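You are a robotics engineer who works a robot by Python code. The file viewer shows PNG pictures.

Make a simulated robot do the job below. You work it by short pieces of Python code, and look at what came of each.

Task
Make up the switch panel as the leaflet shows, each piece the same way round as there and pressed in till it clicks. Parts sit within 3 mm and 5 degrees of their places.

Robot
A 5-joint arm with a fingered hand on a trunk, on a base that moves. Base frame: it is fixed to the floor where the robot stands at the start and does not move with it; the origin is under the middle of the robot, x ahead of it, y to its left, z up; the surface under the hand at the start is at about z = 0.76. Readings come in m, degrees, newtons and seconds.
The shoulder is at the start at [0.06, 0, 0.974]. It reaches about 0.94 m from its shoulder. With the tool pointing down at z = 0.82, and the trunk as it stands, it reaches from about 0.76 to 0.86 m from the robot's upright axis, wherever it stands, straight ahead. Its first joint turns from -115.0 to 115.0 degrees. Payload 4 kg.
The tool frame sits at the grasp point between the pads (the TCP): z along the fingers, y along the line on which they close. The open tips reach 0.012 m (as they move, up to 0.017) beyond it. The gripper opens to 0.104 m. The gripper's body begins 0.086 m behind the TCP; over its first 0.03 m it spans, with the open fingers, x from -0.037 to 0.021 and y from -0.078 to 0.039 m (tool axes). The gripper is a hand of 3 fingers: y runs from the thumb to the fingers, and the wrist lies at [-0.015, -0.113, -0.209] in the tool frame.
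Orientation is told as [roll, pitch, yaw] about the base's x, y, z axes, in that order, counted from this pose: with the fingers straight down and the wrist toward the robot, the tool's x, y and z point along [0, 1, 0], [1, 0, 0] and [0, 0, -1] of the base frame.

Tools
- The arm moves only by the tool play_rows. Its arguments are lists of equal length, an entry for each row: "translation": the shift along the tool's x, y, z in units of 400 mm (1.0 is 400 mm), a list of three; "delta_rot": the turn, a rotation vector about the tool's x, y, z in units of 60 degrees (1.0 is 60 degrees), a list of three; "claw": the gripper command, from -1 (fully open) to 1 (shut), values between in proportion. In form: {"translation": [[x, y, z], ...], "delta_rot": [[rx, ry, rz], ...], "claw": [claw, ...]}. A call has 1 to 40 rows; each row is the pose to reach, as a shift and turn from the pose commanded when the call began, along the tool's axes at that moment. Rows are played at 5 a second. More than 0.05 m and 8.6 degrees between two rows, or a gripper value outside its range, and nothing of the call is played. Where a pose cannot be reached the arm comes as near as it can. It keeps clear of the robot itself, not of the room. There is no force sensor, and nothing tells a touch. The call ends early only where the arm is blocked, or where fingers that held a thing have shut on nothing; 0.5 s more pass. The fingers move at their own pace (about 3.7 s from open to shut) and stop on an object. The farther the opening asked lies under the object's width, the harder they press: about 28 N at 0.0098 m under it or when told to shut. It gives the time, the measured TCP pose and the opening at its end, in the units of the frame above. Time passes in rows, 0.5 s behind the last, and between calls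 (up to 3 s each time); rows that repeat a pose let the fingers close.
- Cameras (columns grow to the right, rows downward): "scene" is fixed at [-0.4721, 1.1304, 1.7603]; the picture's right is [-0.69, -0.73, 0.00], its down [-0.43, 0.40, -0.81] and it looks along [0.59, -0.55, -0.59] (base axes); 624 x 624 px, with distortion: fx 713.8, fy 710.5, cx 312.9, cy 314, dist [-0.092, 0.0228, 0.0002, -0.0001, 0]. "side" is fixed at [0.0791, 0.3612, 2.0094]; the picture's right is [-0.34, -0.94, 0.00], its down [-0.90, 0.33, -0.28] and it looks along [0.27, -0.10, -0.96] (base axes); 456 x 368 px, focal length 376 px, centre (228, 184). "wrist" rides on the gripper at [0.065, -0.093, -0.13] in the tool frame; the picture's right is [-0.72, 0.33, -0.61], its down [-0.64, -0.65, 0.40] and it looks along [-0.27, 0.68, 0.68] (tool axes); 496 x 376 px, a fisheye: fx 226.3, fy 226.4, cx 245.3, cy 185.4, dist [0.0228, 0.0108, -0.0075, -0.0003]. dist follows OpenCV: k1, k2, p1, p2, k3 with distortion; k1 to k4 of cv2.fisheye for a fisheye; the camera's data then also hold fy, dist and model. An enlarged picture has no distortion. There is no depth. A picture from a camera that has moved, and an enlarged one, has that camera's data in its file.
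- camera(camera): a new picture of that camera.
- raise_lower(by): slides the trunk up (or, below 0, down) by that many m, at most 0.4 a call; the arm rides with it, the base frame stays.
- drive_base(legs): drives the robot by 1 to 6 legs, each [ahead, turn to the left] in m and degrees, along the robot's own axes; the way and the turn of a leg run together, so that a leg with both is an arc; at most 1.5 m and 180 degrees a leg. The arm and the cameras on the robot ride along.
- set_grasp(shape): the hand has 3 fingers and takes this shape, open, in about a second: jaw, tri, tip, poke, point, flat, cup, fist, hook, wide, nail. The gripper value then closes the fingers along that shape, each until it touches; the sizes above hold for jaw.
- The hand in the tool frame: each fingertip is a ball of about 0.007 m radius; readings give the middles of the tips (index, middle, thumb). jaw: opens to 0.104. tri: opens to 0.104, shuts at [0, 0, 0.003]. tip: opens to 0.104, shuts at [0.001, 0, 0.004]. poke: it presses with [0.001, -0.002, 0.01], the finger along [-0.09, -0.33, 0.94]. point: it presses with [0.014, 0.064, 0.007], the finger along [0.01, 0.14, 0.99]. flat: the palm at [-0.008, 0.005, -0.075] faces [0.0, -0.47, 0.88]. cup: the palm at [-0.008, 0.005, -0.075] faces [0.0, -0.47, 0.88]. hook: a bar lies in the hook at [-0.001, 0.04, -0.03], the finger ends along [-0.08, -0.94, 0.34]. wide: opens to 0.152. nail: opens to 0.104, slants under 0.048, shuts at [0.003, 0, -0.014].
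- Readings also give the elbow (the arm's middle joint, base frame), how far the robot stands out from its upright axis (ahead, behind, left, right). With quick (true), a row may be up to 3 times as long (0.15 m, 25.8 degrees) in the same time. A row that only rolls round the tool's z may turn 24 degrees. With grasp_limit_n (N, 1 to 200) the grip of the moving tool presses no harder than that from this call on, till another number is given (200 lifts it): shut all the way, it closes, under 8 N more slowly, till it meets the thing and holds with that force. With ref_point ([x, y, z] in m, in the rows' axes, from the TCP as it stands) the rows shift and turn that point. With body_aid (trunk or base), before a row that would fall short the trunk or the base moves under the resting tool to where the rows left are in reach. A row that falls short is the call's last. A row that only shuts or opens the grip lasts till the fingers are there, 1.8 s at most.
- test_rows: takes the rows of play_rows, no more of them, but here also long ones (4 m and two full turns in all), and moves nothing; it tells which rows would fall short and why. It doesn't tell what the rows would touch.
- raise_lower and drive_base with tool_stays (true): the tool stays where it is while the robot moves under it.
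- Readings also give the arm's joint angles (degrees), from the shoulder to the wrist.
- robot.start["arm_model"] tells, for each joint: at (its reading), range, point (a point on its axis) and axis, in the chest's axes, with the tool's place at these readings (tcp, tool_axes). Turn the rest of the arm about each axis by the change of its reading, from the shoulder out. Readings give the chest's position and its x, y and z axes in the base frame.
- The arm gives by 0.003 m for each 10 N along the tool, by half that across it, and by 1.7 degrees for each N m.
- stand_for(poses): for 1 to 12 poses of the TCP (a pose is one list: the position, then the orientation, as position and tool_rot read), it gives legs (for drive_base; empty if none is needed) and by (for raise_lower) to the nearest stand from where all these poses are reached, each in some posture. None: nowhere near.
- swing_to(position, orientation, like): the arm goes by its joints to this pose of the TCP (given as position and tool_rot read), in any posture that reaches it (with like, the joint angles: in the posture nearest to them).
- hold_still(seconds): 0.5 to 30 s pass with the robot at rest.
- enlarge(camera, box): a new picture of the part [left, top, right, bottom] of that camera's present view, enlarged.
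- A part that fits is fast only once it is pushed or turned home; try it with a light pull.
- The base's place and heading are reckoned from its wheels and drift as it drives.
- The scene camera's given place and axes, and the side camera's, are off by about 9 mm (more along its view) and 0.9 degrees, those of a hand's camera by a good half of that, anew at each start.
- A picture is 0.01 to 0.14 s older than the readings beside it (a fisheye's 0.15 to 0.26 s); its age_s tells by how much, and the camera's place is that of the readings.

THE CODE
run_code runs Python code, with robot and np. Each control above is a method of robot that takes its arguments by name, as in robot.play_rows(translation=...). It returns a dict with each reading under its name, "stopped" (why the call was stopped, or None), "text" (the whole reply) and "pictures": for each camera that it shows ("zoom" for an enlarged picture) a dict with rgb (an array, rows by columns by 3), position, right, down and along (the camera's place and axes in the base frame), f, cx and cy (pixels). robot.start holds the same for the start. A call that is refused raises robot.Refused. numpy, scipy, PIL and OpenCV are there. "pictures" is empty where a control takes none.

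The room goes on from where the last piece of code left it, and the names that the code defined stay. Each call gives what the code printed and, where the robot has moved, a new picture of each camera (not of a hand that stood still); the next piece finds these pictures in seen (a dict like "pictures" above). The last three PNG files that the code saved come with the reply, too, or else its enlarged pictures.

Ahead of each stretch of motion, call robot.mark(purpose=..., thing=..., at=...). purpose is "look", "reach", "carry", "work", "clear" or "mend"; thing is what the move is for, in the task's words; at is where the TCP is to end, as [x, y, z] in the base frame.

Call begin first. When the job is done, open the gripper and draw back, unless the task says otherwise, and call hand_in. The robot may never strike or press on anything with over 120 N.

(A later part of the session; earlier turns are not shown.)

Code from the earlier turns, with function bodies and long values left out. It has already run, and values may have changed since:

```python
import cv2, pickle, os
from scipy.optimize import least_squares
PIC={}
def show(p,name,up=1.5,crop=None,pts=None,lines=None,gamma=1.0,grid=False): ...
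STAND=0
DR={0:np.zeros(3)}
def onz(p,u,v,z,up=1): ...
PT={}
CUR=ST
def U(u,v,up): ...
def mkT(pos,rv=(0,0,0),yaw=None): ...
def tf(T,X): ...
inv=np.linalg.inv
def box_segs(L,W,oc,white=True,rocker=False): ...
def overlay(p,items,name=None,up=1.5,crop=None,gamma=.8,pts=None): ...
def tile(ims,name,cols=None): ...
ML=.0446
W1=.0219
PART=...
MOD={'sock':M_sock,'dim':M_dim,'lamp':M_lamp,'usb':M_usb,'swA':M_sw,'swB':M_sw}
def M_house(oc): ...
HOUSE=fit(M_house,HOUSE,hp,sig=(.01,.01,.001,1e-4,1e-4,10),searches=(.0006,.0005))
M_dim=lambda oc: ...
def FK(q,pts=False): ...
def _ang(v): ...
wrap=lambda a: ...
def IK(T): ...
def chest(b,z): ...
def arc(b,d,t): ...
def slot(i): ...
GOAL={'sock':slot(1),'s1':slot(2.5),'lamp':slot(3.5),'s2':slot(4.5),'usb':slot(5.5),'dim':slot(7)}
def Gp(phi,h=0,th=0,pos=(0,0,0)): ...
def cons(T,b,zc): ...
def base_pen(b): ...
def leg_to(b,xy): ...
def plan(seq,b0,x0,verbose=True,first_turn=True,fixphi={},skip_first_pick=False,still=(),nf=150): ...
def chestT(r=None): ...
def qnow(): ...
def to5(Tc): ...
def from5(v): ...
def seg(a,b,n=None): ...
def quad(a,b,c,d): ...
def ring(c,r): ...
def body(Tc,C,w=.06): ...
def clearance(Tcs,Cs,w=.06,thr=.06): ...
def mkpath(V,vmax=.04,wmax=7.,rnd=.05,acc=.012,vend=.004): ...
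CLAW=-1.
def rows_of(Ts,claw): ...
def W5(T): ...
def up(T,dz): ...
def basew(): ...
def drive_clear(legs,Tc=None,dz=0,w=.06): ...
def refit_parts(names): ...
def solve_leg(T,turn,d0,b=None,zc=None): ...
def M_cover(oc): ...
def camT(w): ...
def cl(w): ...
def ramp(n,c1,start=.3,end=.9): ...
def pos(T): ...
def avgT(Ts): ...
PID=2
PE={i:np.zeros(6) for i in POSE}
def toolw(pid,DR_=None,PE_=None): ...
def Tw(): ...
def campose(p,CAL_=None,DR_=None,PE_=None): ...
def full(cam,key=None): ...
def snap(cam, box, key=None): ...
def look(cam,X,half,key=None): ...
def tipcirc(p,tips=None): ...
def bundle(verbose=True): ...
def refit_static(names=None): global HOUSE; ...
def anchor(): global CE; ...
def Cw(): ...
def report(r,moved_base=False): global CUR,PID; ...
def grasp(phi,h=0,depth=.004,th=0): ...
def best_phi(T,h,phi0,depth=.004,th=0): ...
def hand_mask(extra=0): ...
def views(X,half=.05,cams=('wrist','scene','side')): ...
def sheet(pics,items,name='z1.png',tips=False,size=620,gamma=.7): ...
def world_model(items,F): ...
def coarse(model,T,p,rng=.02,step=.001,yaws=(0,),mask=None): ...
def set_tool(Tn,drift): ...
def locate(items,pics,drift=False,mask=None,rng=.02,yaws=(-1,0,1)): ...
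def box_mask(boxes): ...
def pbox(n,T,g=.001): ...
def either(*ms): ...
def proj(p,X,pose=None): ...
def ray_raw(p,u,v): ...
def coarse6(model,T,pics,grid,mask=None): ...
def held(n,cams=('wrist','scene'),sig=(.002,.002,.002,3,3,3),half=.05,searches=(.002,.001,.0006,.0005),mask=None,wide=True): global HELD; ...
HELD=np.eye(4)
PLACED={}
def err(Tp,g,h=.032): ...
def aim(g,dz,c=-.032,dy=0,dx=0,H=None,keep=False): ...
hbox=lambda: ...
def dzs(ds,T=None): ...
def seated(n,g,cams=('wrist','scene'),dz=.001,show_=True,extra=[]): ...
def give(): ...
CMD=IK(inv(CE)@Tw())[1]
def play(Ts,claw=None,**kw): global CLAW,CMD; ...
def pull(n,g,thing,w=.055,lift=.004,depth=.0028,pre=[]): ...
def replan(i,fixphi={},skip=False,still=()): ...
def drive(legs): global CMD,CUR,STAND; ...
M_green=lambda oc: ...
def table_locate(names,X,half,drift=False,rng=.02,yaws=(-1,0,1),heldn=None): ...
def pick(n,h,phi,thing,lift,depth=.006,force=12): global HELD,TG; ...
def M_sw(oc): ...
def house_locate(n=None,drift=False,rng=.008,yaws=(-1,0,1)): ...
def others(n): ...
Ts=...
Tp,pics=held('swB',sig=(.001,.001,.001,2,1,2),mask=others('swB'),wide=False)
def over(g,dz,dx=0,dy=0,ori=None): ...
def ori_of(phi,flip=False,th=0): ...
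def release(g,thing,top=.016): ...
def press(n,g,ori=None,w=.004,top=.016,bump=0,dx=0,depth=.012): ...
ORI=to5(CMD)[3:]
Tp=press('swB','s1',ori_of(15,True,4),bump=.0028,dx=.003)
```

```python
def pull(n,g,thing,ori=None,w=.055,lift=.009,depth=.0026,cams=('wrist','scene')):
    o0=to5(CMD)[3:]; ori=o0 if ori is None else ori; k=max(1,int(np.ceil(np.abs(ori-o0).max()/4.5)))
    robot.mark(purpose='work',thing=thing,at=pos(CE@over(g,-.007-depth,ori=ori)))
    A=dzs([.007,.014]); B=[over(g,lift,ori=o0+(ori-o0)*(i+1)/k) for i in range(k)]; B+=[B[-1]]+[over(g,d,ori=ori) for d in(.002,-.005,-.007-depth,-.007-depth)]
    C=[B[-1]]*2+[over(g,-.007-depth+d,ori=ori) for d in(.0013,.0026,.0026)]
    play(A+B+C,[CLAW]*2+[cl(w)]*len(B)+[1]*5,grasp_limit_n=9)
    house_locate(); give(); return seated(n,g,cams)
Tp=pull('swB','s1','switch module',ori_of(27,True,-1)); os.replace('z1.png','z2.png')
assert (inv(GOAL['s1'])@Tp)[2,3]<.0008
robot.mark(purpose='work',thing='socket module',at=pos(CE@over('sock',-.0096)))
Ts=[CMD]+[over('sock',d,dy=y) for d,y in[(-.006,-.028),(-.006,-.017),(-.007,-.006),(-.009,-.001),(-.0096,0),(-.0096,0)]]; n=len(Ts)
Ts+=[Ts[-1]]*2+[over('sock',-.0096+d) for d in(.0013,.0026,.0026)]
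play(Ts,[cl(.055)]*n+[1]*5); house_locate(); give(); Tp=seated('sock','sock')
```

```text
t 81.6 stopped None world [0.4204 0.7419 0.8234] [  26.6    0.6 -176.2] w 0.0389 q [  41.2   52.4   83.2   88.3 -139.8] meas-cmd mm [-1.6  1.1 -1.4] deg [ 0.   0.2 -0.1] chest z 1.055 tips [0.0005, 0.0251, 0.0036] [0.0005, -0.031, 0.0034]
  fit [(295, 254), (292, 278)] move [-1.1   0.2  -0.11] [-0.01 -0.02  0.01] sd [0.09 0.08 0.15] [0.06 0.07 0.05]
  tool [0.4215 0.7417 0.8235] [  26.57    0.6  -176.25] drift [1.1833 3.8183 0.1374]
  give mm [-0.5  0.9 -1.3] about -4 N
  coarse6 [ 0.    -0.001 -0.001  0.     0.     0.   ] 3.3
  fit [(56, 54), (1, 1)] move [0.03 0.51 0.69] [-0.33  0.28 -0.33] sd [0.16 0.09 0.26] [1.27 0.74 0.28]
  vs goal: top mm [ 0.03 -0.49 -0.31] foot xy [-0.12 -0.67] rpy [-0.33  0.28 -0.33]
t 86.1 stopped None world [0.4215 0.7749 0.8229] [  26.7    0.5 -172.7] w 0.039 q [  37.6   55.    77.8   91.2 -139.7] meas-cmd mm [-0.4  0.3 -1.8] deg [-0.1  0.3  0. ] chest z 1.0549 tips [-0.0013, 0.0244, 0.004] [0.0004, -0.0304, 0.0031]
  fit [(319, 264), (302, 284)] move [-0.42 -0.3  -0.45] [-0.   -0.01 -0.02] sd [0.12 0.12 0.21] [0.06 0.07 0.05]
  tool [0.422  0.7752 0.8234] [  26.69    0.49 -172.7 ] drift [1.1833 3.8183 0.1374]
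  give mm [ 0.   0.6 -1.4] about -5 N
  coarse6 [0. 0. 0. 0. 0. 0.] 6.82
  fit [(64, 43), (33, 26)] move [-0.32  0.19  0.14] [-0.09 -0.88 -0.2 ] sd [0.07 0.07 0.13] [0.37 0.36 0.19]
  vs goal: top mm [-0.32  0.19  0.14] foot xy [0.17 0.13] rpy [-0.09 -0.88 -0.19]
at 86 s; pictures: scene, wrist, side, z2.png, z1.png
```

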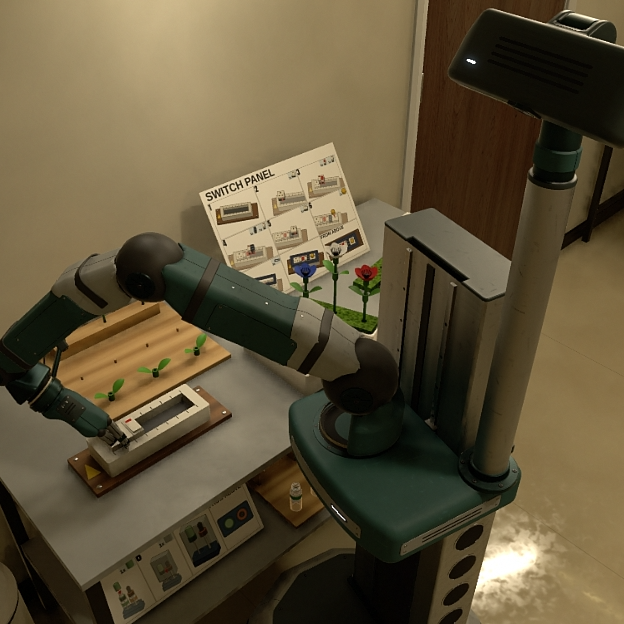

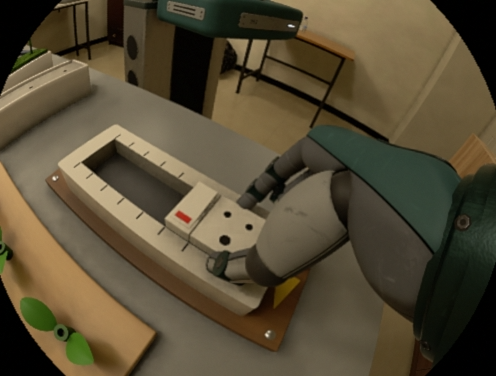

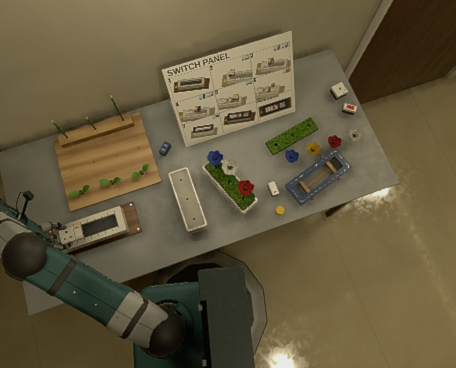

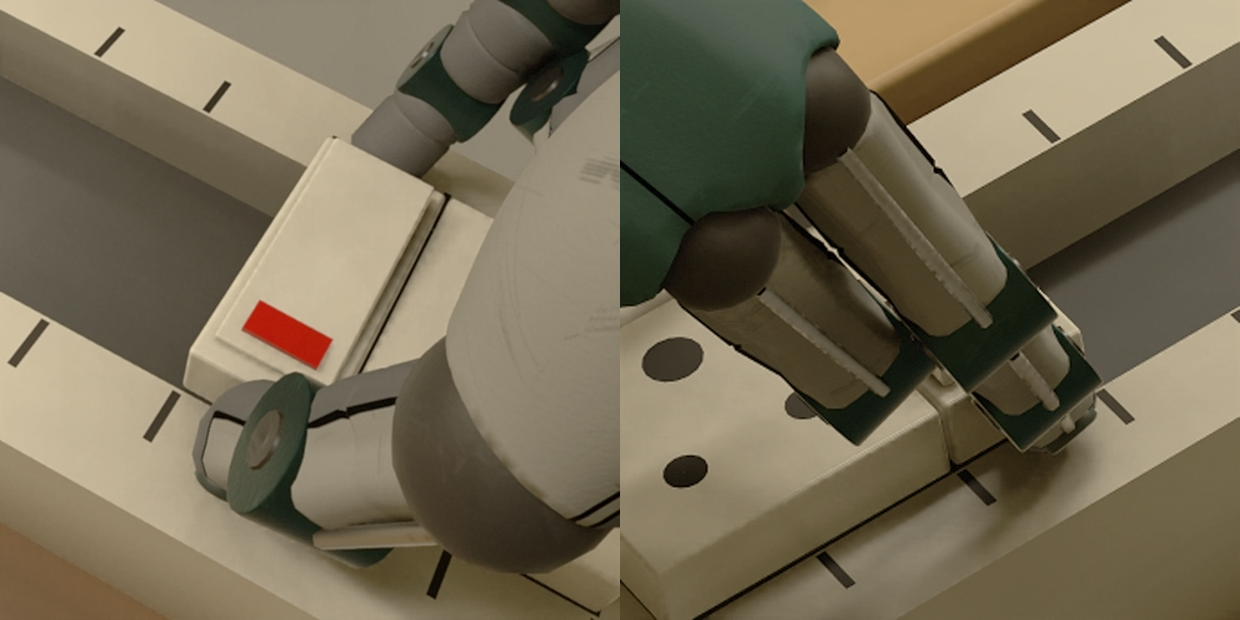

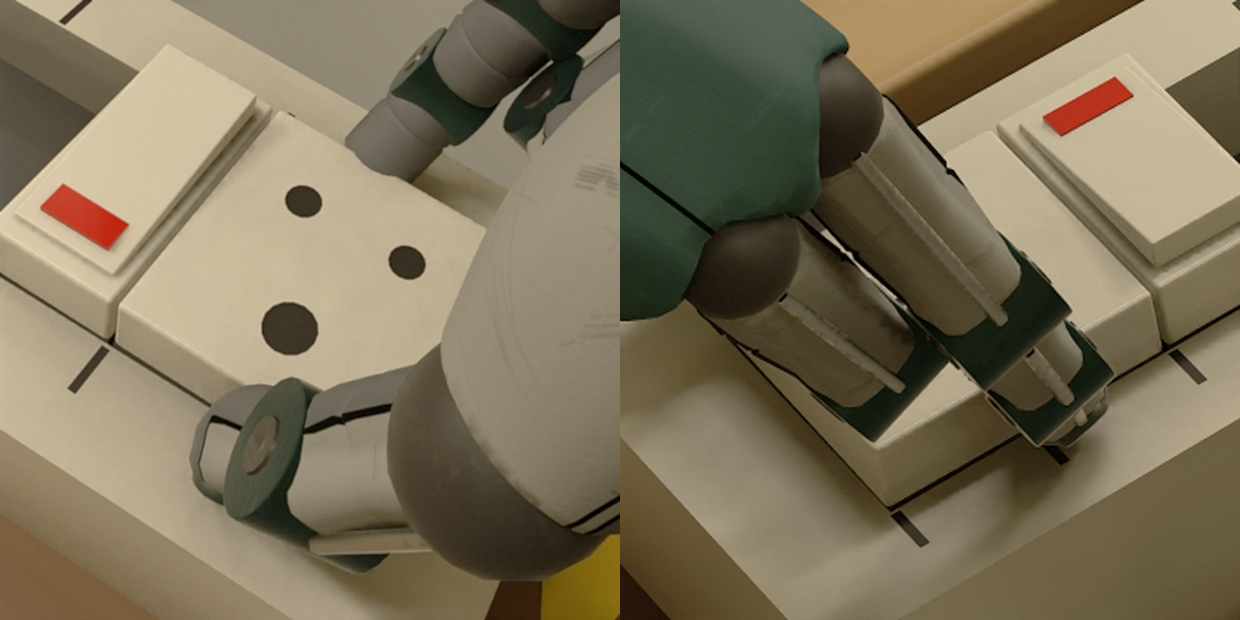

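```python
x=replan(2); phi=x[4]; TG=PART['lamp']@grasp(phi,0,.006)
leg=solve_leg(TG,round(x[1]),x[0]); be=arc(basew(),*leg)
pw0=full('wrist')
v0=to5(CMD); v2=np.r_[.34,-.40,1.08-CE[2,3],ori_of(phi)]
Ts=mkpath([v0,v0+[0,0,.06,0,0],v2],rnd=.04); _,bad=clearance(Ts,[CE]*len(Ts)); b,_=drive_clear([leg],Ts[-1]); assert not bad and all(v[0]>.04 for v in b.values())
robot.mark(purpose='clear',thing='switch module',at=pos(CE@Ts[-1]))
play([CMD]+Ts,cl(.06))
PLACED['swB']=seated('swB','s1',('scene','side'),show_=False)
fp=ring([be[0],be[1],.1],.33)
tile([show(p,None,1.3 if p['cam']!='scene' else .8,pts=proj(p,fp)) for p in (pw0,full('wrist'),full('side'))],'z1.png')
```

```text
plan lamp [ -1.277  14.53    1.604  -2.526 -13.473] [ -0.867   9.236   0.564 -22.067  11.159]
  leg -1.275 15 -> [-0.0973 -0.7901 90.9991] e,dist,q1 [ 0.     0.667 55.799] pen [0.     0.     0.0239 0.    ]
  clear {} q [  37.59   -1.24   78.22   27.25 -139.74    0.44] [ 55.12  53.76 114.96  93.74 -21.71   0.59] 
  ends [-0.0973 -0.7901 90.9991]
  clear {} q [ 55.12  -1.24 114.96  27.25 -21.71   0.44] [ 55.12  -1.24 114.96  27.25 -21.71   0.44] 
t 92.9 stopped None world [0.5152 0.709  1.0779] [-13.3   0.4  38. ] w 0.0631 q [ 55.   -0.8 114.5  27.7 -21.5] meas-cmd mm [-2.   2.8 -0.2] deg [ 0.3 -0.   0. ] chest z 1.055 tips [-0.0013, 0.037, 0.0036] [0.0006, -0.0396, 0.0031]
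  coarse6 [0. 0. 0. 0. 0. 0.] 5.32
  fit [(82, 82), (81, 74)] move [ 0.01 -0.28 -0.16] [ 0.12 -0.02 -0.29] sd [0.08 0.06 0.11] [0.47 0.29 0.19]
  vs goal: top mm [ 0.01 -0.28 -0.16] foot xy [ 0.03 -0.21] rpy [ 0.12 -0.02 -0.29]
at 93 s; pictures: scene, wrist, side, z1.png
```

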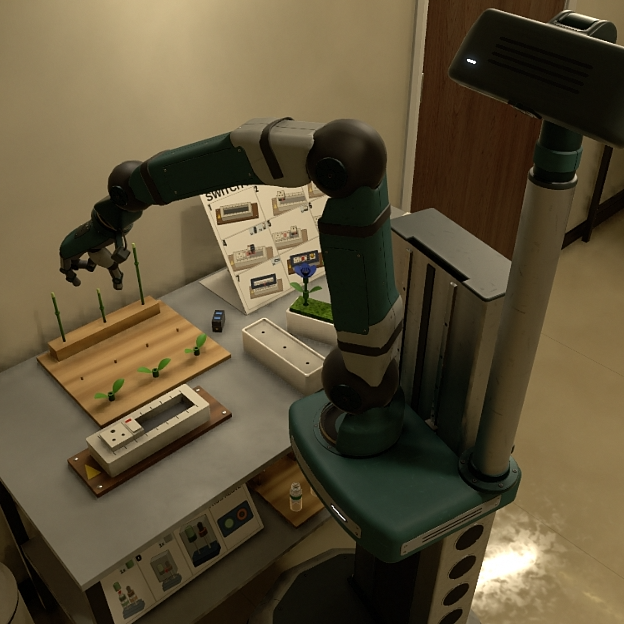

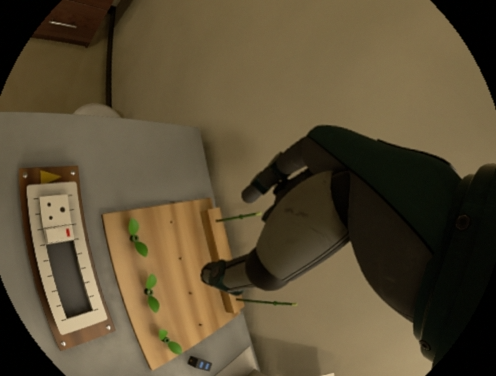

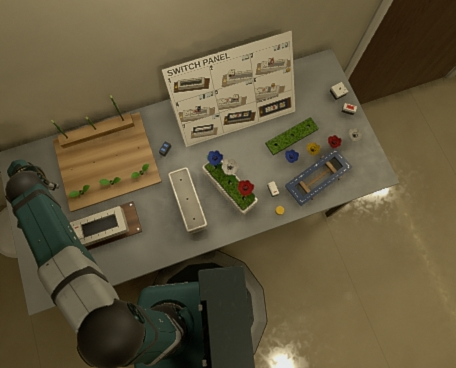

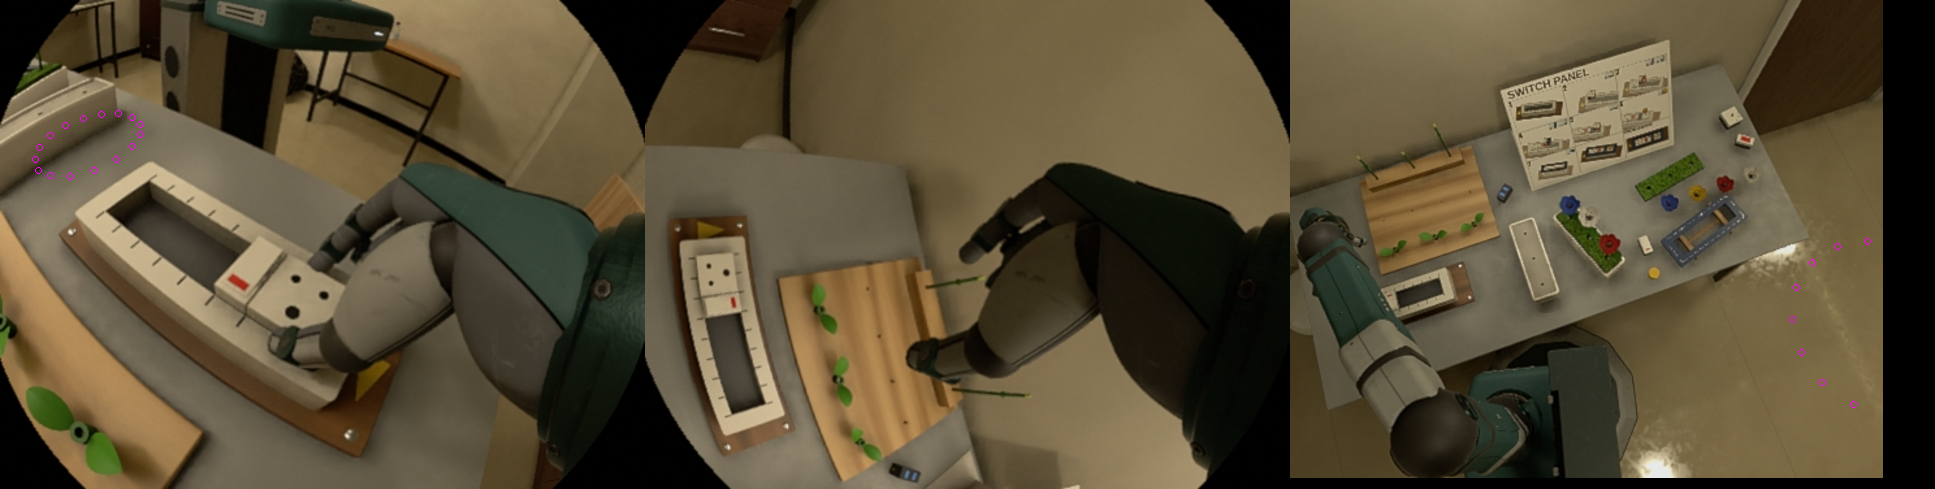

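```python
l1=[-.66,0]; b1=arc(basew(),*l1); phi=-15; TG=PART['lamp']@grasp(phi,0,.006)
l2=solve_leg(TG,28,-.6,b=b1); b,_=drive_clear([l1,l2]); assert all(v[0]>.04 for v in b.values())
robot.mark(purpose='reach',thing='lamp module',at=pos(TG))
drive([l1,l2])
pw,pa,items=table_locate(['lamp','dim','cover'],[.5,-.22,.78],.16,drift=True,rng=.035,yaws=(-2,-1,0,1,2)); anchor(); print(basew())
overlay(pa,items,'z1.png',1.5)
phi=best_phi(PART['lamp'],0,phi); TG=PART['lamp']@grasp(phi,0,.006); print(phi,IK(inv(CE)@TG)[0],IK(inv(CE)@TG)[3])
```

```text
leg -0.615 28 -> [ -0.113   -0.7766 103.9991] e,dist,q1 [ 0.     0.683 70.575] pen [0.     0.0004 0.     0.    ]
  ends [ -0.113   -0.7766 103.9991]
  clear {} q [ 55.12  -1.24 114.96  27.25 -21.71   0.44] [ 55.12  -1.24 114.96  27.25 -21.71   0.44] 
  FK-CMD [ 1.8 -0.6 -1.7]
t 99.7 stopped None world [ 0.2067 -0.3335  1.0777] [-13.3   0.4  65.2] w 0.0631 q [ 55.   -0.7 114.5  27.6 -21.6] meas-cmd mm [ 0. -0. -0.] deg [-0. -0.  0.] chest z 1.054 tips [-0.0013, 0.037, 0.0036] [0.0006, -0.0396, 0.0031]
base [ -0.1062  -0.7571 103.0807] [-0.1105, -0.7593, 103.0]
  coarse -5.0 4.0 1 score 2.7 next 2.69
  fit [(704, 445), (190, 144)] move [-6.88  6.31 -0.28] [-0.06  0.08 -1.65] sd [0.71 0.68 0.37] [0.07 0.07 0.14]
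  tool [ 0.2188 -0.3435  1.078 ] [-13.36   0.35  65.83] drift [ 9.4688 -8.5914  0.7884]
[ -0.0892  -0.7706 103.7316]
-14.536352803147391 [ 69.7248  69.5089  50.2805  20.9352 -23.2441] 0.6599654809402272
at 100 s; pictures: scene, wrist, side, z1.png
```

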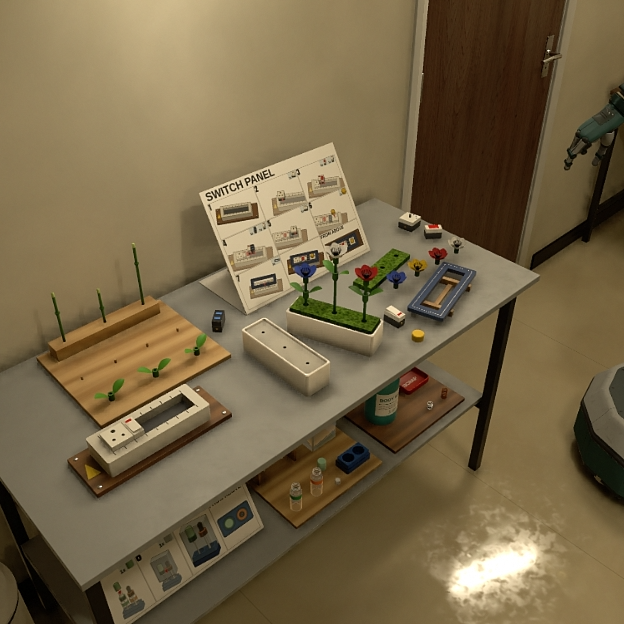

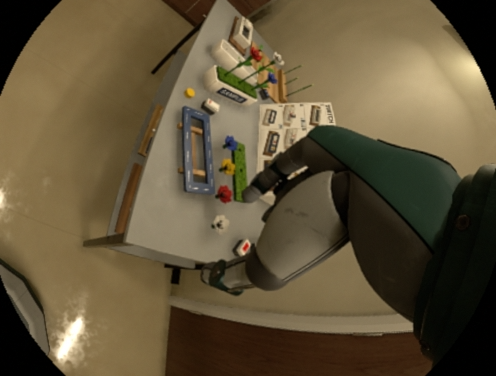

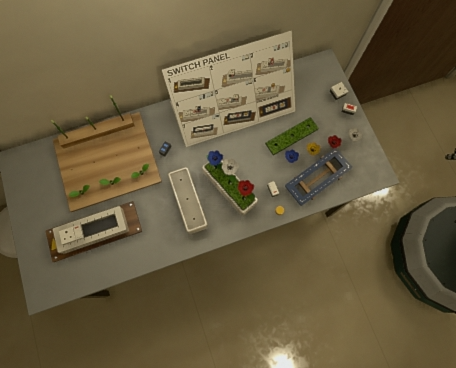

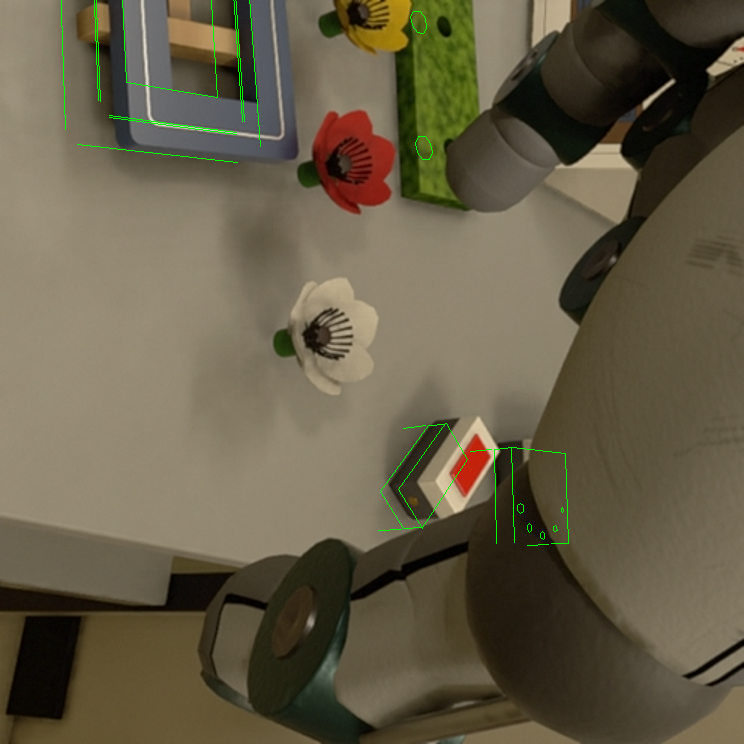

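```python
def locate_pts(p,up_,**kw):
    PE[PID]=np.zeros(6); X=np.array([PT[k] if k in PT else XTRA[k] for k in kw]); uv=np.array([U(*v,up_) for v in kw.values()])
    def f(d): DR[STAND]=d; return (proj(p,X)-uv).ravel()
    s=least_squares(f,DR[STAND].copy()); DR[STAND]=s.x; print('  res',s.fun.round(1),'drift',s.x*[1e3,1e3,57.3])
locate_pts(pa,1.5,g2=(444,26),cv1=(259,105),cv2=(173,92),la4=(478,417),la3=(432,484),la1=(500,452))
locate(items,[pw,pa],drift=True,rng=.003,yaws=(0,),mask=hand_mask()); anchor(); print(basew())
overlay(pa,items,'z2.png',1.2)
phi=best_phi(PART['lamp'],0,phi); TG=PART['lamp']@grasp(phi,0,.006); print(phi,IK(inv(CE)@TG)[0],IK(inv(CE)@TG)[3])
Ts=mkpath([to5(CMD),W5(up(TG,.14))*[.97,.95,1,1,1],W5(up(TG,.055))],rnd=.08,vend=.002); _,bad=clearance(Ts,[CE]*len(Ts))
print(robot.test_rows(**rows_of(Ts+[from5(W5(up(TG,.02))),from5(W5(TG))],CLAW))['text'])
```

```text
res [ 1.   0.3 -1.1 -1.  -1.3 -0.4  0.7  0.7  2.2 -0.1 -0.3  0.5] drift [-9.3734 -9.366   0.1515]
  coarse 0.0 0.0 0 score 2.69 next 2.56
  fit [(692, 460), (225, 217)] move [ 0.59  0.93 -0.13] [-0.05  0.03  0.09] sd [0.65 0.64 0.37] [0.07 0.07 0.11]
  tool [ 0.1956 -0.3475  1.0778] [-13.32   0.38  65.11] drift [-9.4411 -9.9743  0.0624]
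[ -0.1178  -0.7707 103.0057]
-15.441078864437566 [ 70.0548  76.2644  36.8009  27.319  -24.6125] 0.6820439296494197
  clear {} q [ 55.53   0.43  38.74  21.97 -24.61   0.44] [ 70.06  70.65 113.85  31.   -21.67   0.68] 
every row is in reach
fingertips at the last pose, as now bent (base frame): [[0.575, -0.241, 0.786], [0.544, -0.27, 0.837], [0.527, -0.301, 0.786]]
at 100 s; pictures: scene, wrist, side, z2.png
```

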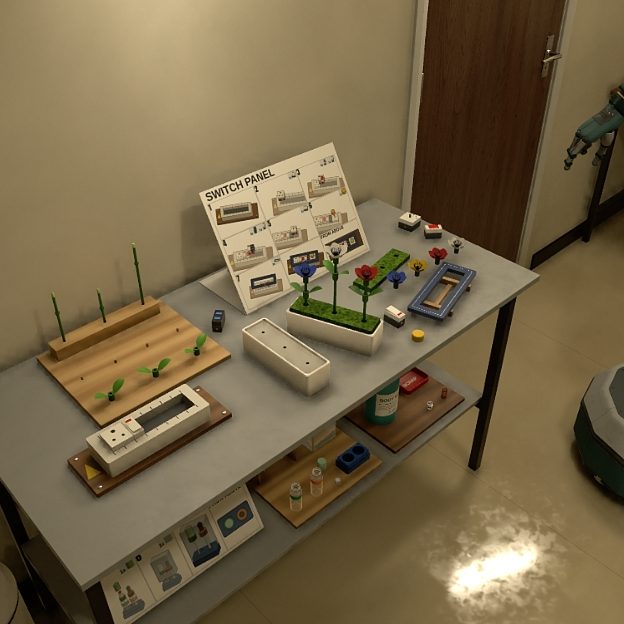

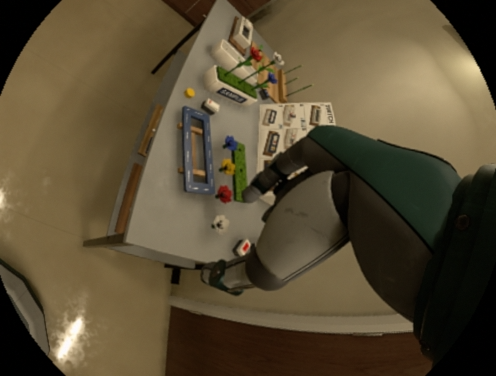

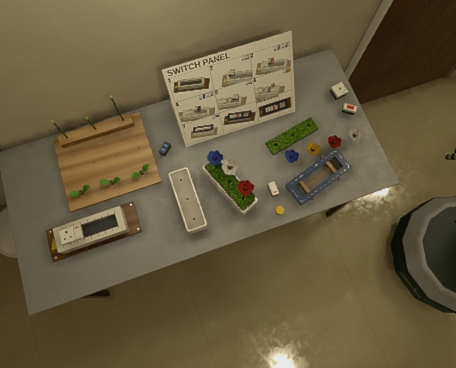

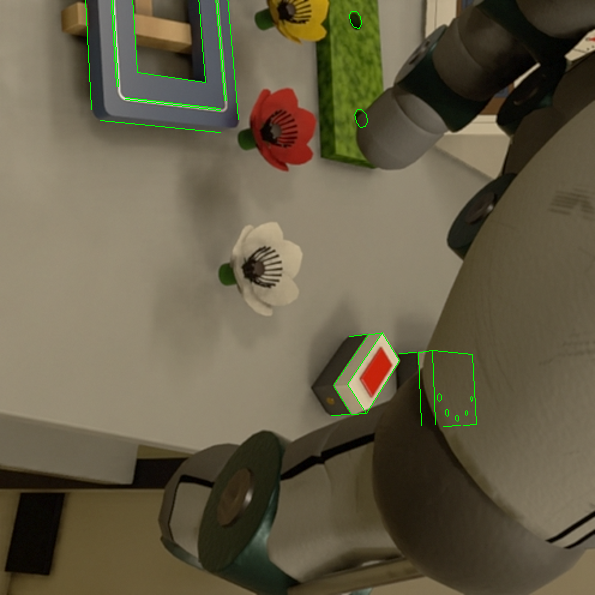

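```python
def M_lamp(oc):
    s=box_segs(ML,W1,oc); a,b=.0138,.0068
    for A,B,n in [((a,b),(-a,b),(0,1)),((-a,b),(-a,-b),(-1,0)),((-a,-b),(a,-b),(0,-1)),((a,-b),(a,b),(1,0))]:
        z=.0003 if (oc[:2]-A)@np.array(n)>0 else .0017; s.append((np.r_[A,z],np.r_[B,z],.6))
    return s
MOD['lamp']=M_lamp
play(Ts+[Ts[-1]]*2)
pw,pa,items=table_locate(['lamp','dim','cover'],PART['lamp'][:3,3],.09,drift=True,rng=.008); anchor()
sheet([pa,look('scene',PART['lamp'][:3,3]+[0,0,.025],.07)],items,tips=True,size=550)
```

```text
t 103.1 stopped None world [ 0.5419 -0.2788  0.8442] [-15.3   0.1  52.3] w 0.0631 q [ 70.2  70.6  38.7  31.2 -24.5] meas-cmd mm [ 1.  -0.9  0. ] deg [0.1 0.1 0.1] chest z 1.054 tips [-0.0013, 0.037, 0.0036] [0.0006, -0.0396, 0.0031]
  coarse 1.0 0.0 0 score 1.74 next 1.16
  fit [(337, 324), (154, 154)] move [ 0.18 -0.27  0.14] [-0.03  0.01 -0.04] sd [0.18 0.1  0.17] [0.07 0.06 0.05]
  tool [ 0.5407 -0.2785  0.8441] [-15.28   0.03  52.35] drift [-10.8221 -10.129    0.1063]
at 103 s; pictures: scene, wrist, side, z1.png
```

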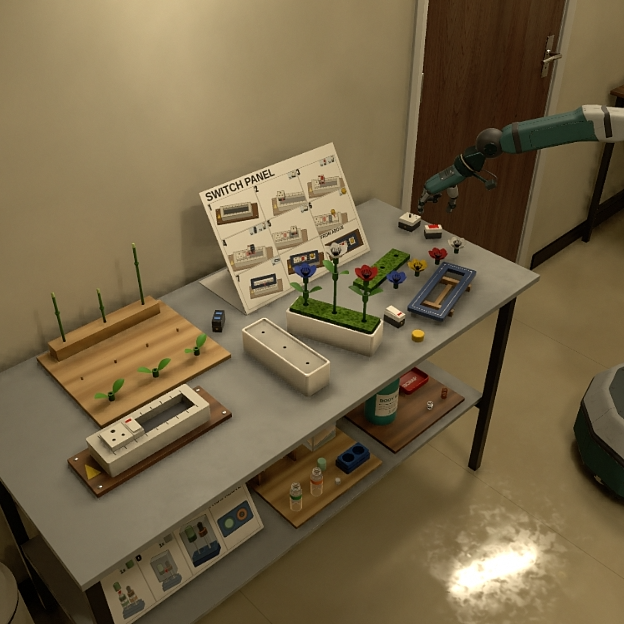

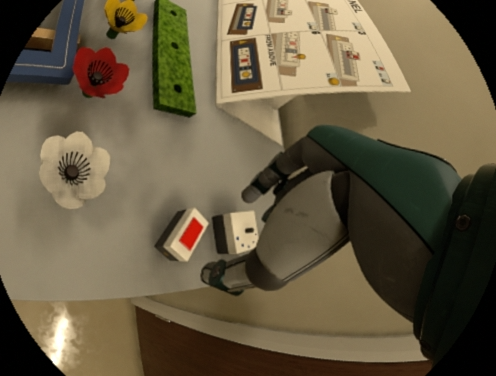

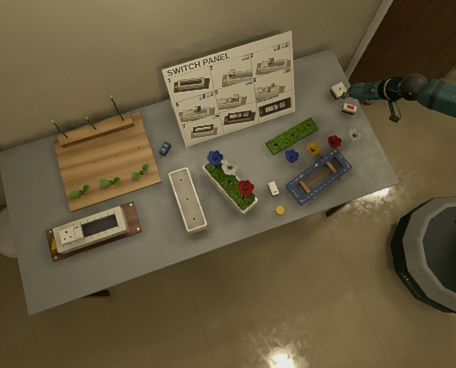

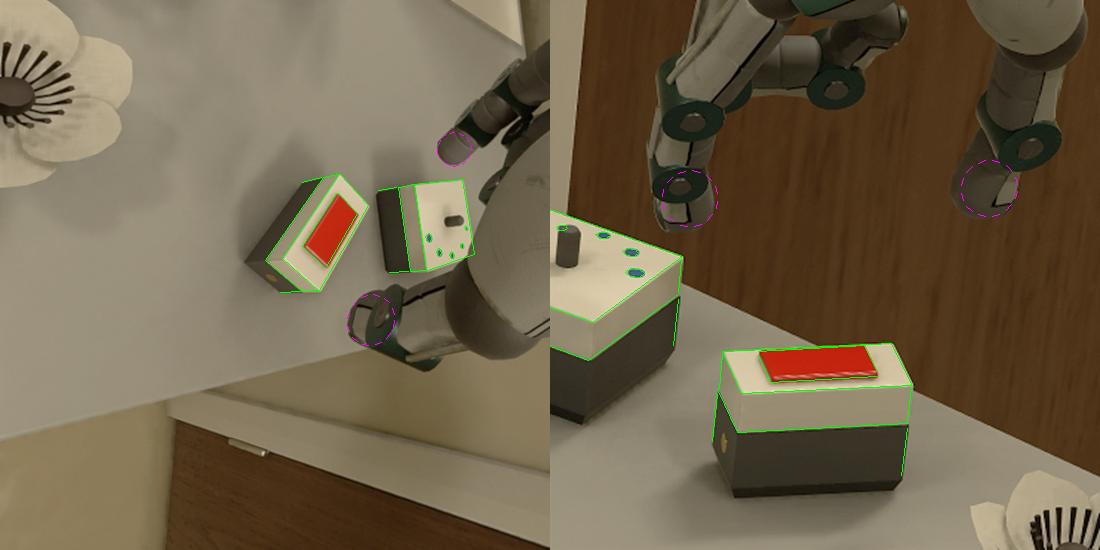

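```python
phi=pick('lamp',0,phi,'lamp module',0); assert .034<CUR['gripper_width']<.046
v0=to5(CMD)
Ts=mkpath([v0,v0+[0,.005,.07,0,0],np.r_[.12,-.53,1.095-CE[2,3],v0[3:]]],rnd=.04); b,bad=clearance(Ts,[CE]*len(Ts),thr=.1); assert not bad and all(v[0]>.02 for v in b.values())
robot.mark(purpose='carry',thing='lamp module',at=pos(GOAL['lamp']@inv(HELD)))
play(Ts+[Ts[-1]])
pw,pa,items=table_locate(['swA','cover','dim'],[.45,-.2,.78],.2); anchor()
Tp,pics=held('lamp',cams=('wrist','scene'),sig=(.001,.002,.001,3,3,3)); sheet(pics,[(M_lamp,Tp)],size=500)
for turn in (-20,-24,-28): solve_leg(GOAL['lamp']@inv(HELD),turn,1.6)
```

```text
phi -15.30066125219703
  clear {'heads': (0.039, 'thumb')} q [ 70.03  71.33  36.49  27.45 -24.62   0.68] [ 70.05  76.42  38.59  30.45 -24.61   0.68] 
t 106.0 stopped None world [ 0.5406 -0.2783  0.7881] [-15.3   0.   52.4] w 0.0371 q [ 70.1  76.4  36.5  27.5 -24.5] meas-cmd mm [-0.2 -0.4 -1.1] deg [ 0. -0. -0.] chest z 1.054 tips [-0.0005, 0.0239, 0.0041] [0.0005, -0.0293, 0.0032]
  clear {'heads': (0.043, 'thumb')} q [ 69.98   5.11  37.44  21.14 -24.61   0.48] [ 83.44  75.24 105.43  29.82 -24.61   0.68] 
t 109.5 stopped None world [ 0.3705 -0.5351  1.0934] [-15.3  -0.1  39.1] w 0.0369 q [ 83.5   4.8 105.9  29.5 -24.6] meas-cmd mm [-1.5  0.2 -1.1] deg [-0.1 -0.  -0.1] chest z 1.054 tips [-0.0005, 0.0239, 0.0041] [0.0005, -0.0293, 0.0032]
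  fit [(780, 602), (947, 892)] move [-0.34 -0.37  0.09] [-0.02  0.   -0.05] sd [0.48 0.36 0.34] [0.04 0.05 0.04]
  tool [ 0.3708 -0.5347  1.0933] [-15.33  -0.1   39.14] drift [-10.8221 -10.129    0.1063]
  coarse6 [ 0.    -0.001  0.     0.     0.     0.   ] 6.14
  fit [(64, 62), (69, 58)] move [-1.14  1.26  0.92] [-0.56 -0.48  0.6 ] sd [0.11 0.1  0.08] [0.33 0.25 0.35]
  part pos [ 0.3693 -0.5363  1.0964] rpy [-0.59 -0.58 39.75] | in hand pos [-0.0011 -0.0021 -0.0029] rpy [-165.26    0.62   89.55]
  leg 1.665 -20 -> [-0.2089  0.8818 83.1479] e,dist,q1 [  0.      0.548 102.803] pen [0.     0.0929 0.     0.    ]
  leg 1.645 -24 -> [-0.1507  0.8602 79.1479] e,dist,q1 [-0.     0.482 98.803] pen [0.     0.0707 0.     0.    ]
  leg 1.628 -28 -> [-0.094   0.8394 75.1479] e,dist,q1 [-0.     0.418 94.803] pen [0.     0.0549 0.     0.    ]
at 109 s; pictures: scene, wrist, side, z1.png
```

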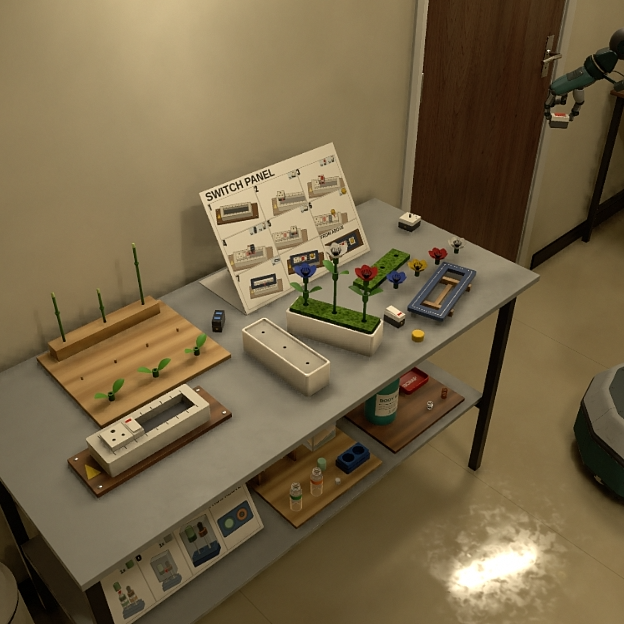

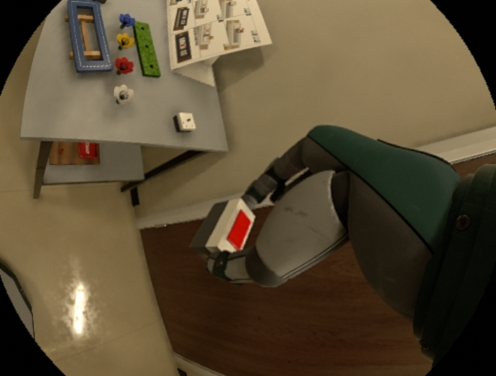

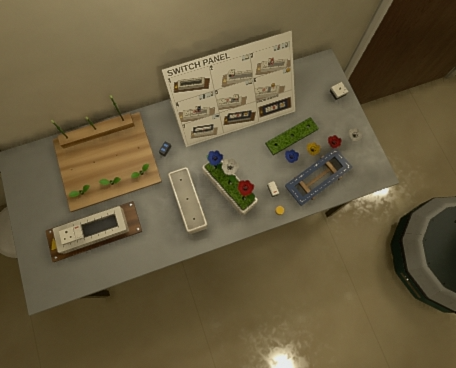

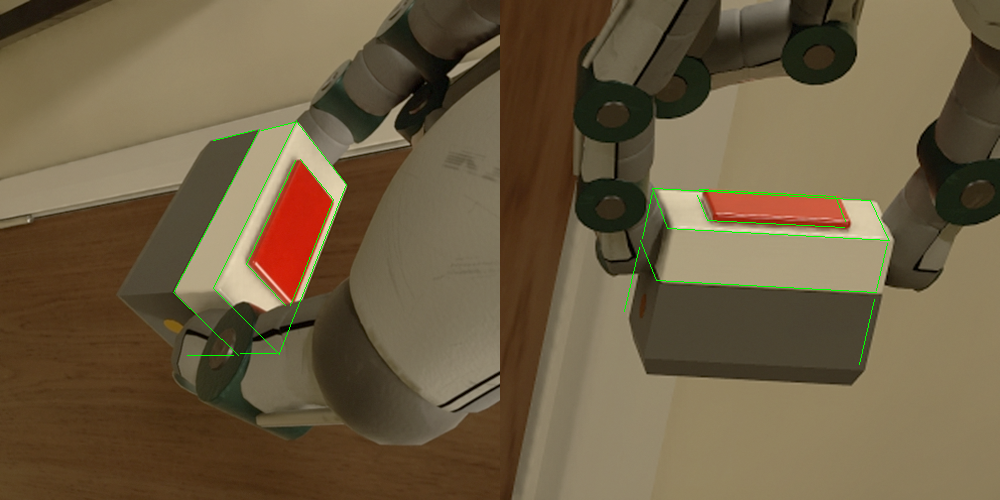

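```python
d,t=solve_leg(GOAL['lamp']@inv(HELD),-26,1.6); legs=[[d/2,t/2]]*2; b,_=drive_clear(legs); assert all(v[0]>.06 for v in b.values())
drive(legs)
def house_far(n,rng=.04,yaws=(-2,-1,0,1,2)):
    pw=full('wrist'); pa=look('wrist',HOUSE[:3,3],.15)
    items=[(M_house,HOUSE),(M_plate,HOUSE)]+[(MOD[k],T) for k,T in PLACED.items()]
    m=either(hand_mask(),box_mask(([pbox(n,Tw()@HELD,.003)] if n else [])+[pbox(k,T,-.001) for k,T in PLACED.items()]),box_mask([(HOUSE,np.array([.0413,.1113,.019]),np.array([0,0,-.02]))]))
    F=mkT(HOUSE[:3,3]); T=coarse(world_model(items,F),F,pw,rng=rng,step=.002,yaws=yaws,mask=m); set_tool(F@inv(T)@Tw(),True)
    locate(items,[pw,pa],drift=True,rng=.002,yaws=(-.5,0,.5),mask=m); anchor(); print(basew()); overlay(pa,items,'z2.png',1.2)
zp=PT['scBL'][2]-HOUSE[2,3]-.001
c=[tf(inv(HOUSE),onz(PIC['sc_h'],*uv,HOUSE[2,3]+zp,1.5)) for uv in[(43,568),(200,748),(894,323),(726,181),(134,590),(220,631),(153,671)]]; print(np.array(c))
PLC=c
M_plate=lambda oc:[(PLC[i],PLC[(i+1)%4],.15) for i in range(4)]+[(PLC[4+i],PLC[4+(i+1)%3],.5) for i in range(3)]
house_far('lamp'); print(IK(inv(CE)@GOAL['lamp']@inv(HELD))[::2])
```

```text
leg 1.636 -26 -> [-0.1222  0.8497 77.1479] e,dist,q1 [-0.     0.45  96.803] pen [0.     0.0624 0.     0.    ]
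  ends [-0.1222  0.8497 77.1479]
  clear {} q [ 83.44   5.11 105.43  29.82 -24.61   0.48] [ 83.44   5.11 105.43  29.82 -24.61   0.48] 
  FK-CMD [-0.7  1.2 -0.7]
t 117.8 stopped None world [0.3889 0.8345 1.094 ] [-15.4  -0.1  14.7] w 0.0367 q [ 83.5   4.9 105.8  29.6 -24.6] meas-cmd mm [-0.  0.  0.] deg [-0. -0.  0.] chest z 1.054 tips [-0.0005, 0.0239, 0.0041] [0.0005, -0.0293, 0.0032]
base [-0.1531  0.8207 78.7379] [-0.1439, 0.8325, 78.7]
[[ 0.0533  0.1498 -0.0382]
 [-0.0569  0.1492 -0.0382]
 [-0.0568 -0.1491 -0.0382]
 [ 0.0534 -0.1494 -0.0382]
 [ 0.0218  0.131  -0.0382]
 [-0.0159  0.1182 -0.0382]
 [-0.0159  0.1443 -0.0382]]
  coarse -8.0 -20.0 0 score 3.91 next 3.28
  coarse -2.0 0.0 0.5 score 3.94 next 3.64
  fit [(837, 665), (819, 745)] move [ 1.47 -1.17 -0.33] [ 0.05  0.02 -0.41] sd [0.4 0.3 0.3] [0.06 0.07 0.05]
  tool [0.3974 0.8556 1.0944] [-15.47  -0.07  14.57] drift [-3.648  11.6693  0.0148]
[-0.1446  0.8427 78.6464]
(array([ 96.9657,  38.3276, 107.6283,  -4.8662, -22.8117]), np.float64(0.8210090888076653))
at 118 s; pictures: scene, wrist, side, z2.png
```

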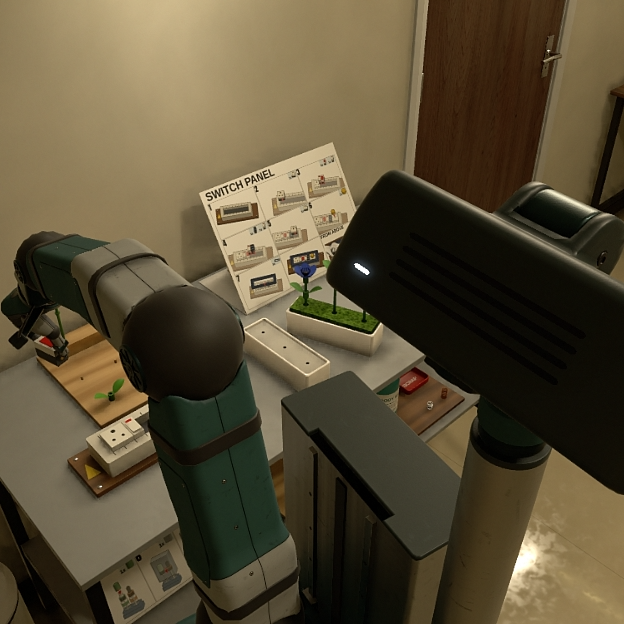

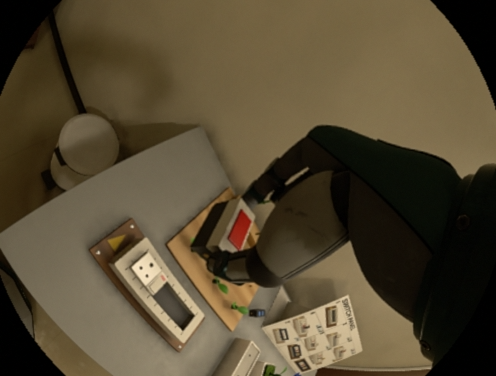

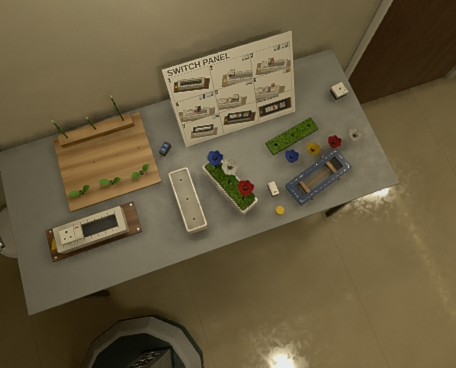

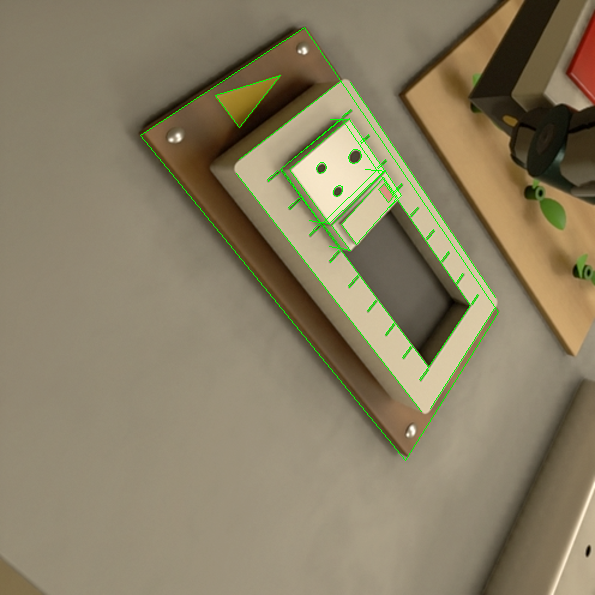

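```python
def to_hover(n,g,cams,dz=.044,dy=-.001,mid=.12):
    Ts=mkpath([to5(CMD),aim(g,mid),aim(g,dz,dy=dy)],rnd=.06,vend=.002); b,bad=clearance(Ts,[CE]*len(Ts),.045); assert not bad and all(v[0]>.04 for v in b.values())
    play(Ts+[Ts[-1]]*2)
    house_locate(n,True,.006); anchor()
    Tp,pics=held(n,cams,sig=(.001,.002,.001,3,3,3),mask=others(n)); err(Tp,g); sheet(pics,[(MOD[n],Tp),(M_house,HOUSE,(255,255,0))],size=600)
to_hover('lamp','lamp',('wrist','side'))
```

```text
clear {} q [ 84.08   5.45 106.16   0.46 -24.52   0.47] [ 97.08  32.92 108.23  28.73 -22.87   0.48] 
t 120.4 stopped None world [0.4254 0.7165 0.8611] [-14.3   0.3  -0.1] w 0.0367 q [ 97.1  32.9 107.8   0.3 -23. ] meas-cmd mm [ 0.4  0.8 -1.4] deg [-0.1 -0.1 -0.2] chest z 1.054 tips [-0.0005, 0.0239, 0.0041] [0.0005, -0.0293, 0.0032]
  coarse 1.0 2.0 0 score 4.12 next 3.02
  fit [(255, 201), (255, 215)] move [-0.06  0.02 -0.23] [0.01 0.04 0.16] sd [0.09 0.08 0.13] [0.06 0.07 0.05]
  tool [0.4245 0.7145 0.8614] [-14.27   0.25  -0.3 ] drift [-6.5588 10.8538 -0.1455]
  coarse6 [0. 0. 0. 0. 0. 0.] 6.34
  fit [(64, 48), (78, 71)] move [ 0.75 -0.1  -0.2 ] [ 0.67  0.52 -0.9 ] sd [0.09 0.05 0.08] [0.38 0.28 0.19]
  part pos [0.4231 0.7141 0.8643] rpy [ 1.14  0.29 -0.6 ] | in hand pos [-0.0011 -0.0014 -0.0027] rpy [-164.59   -0.11   90.28]
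  vs goal: top mm [ 0.12 -2.62 42.66] foot xy [-0.03 -1.98] rpy [ 1.14  0.29 -0.4 ]
at 120 s; pictures: scene, wrist, side, z1.png
```

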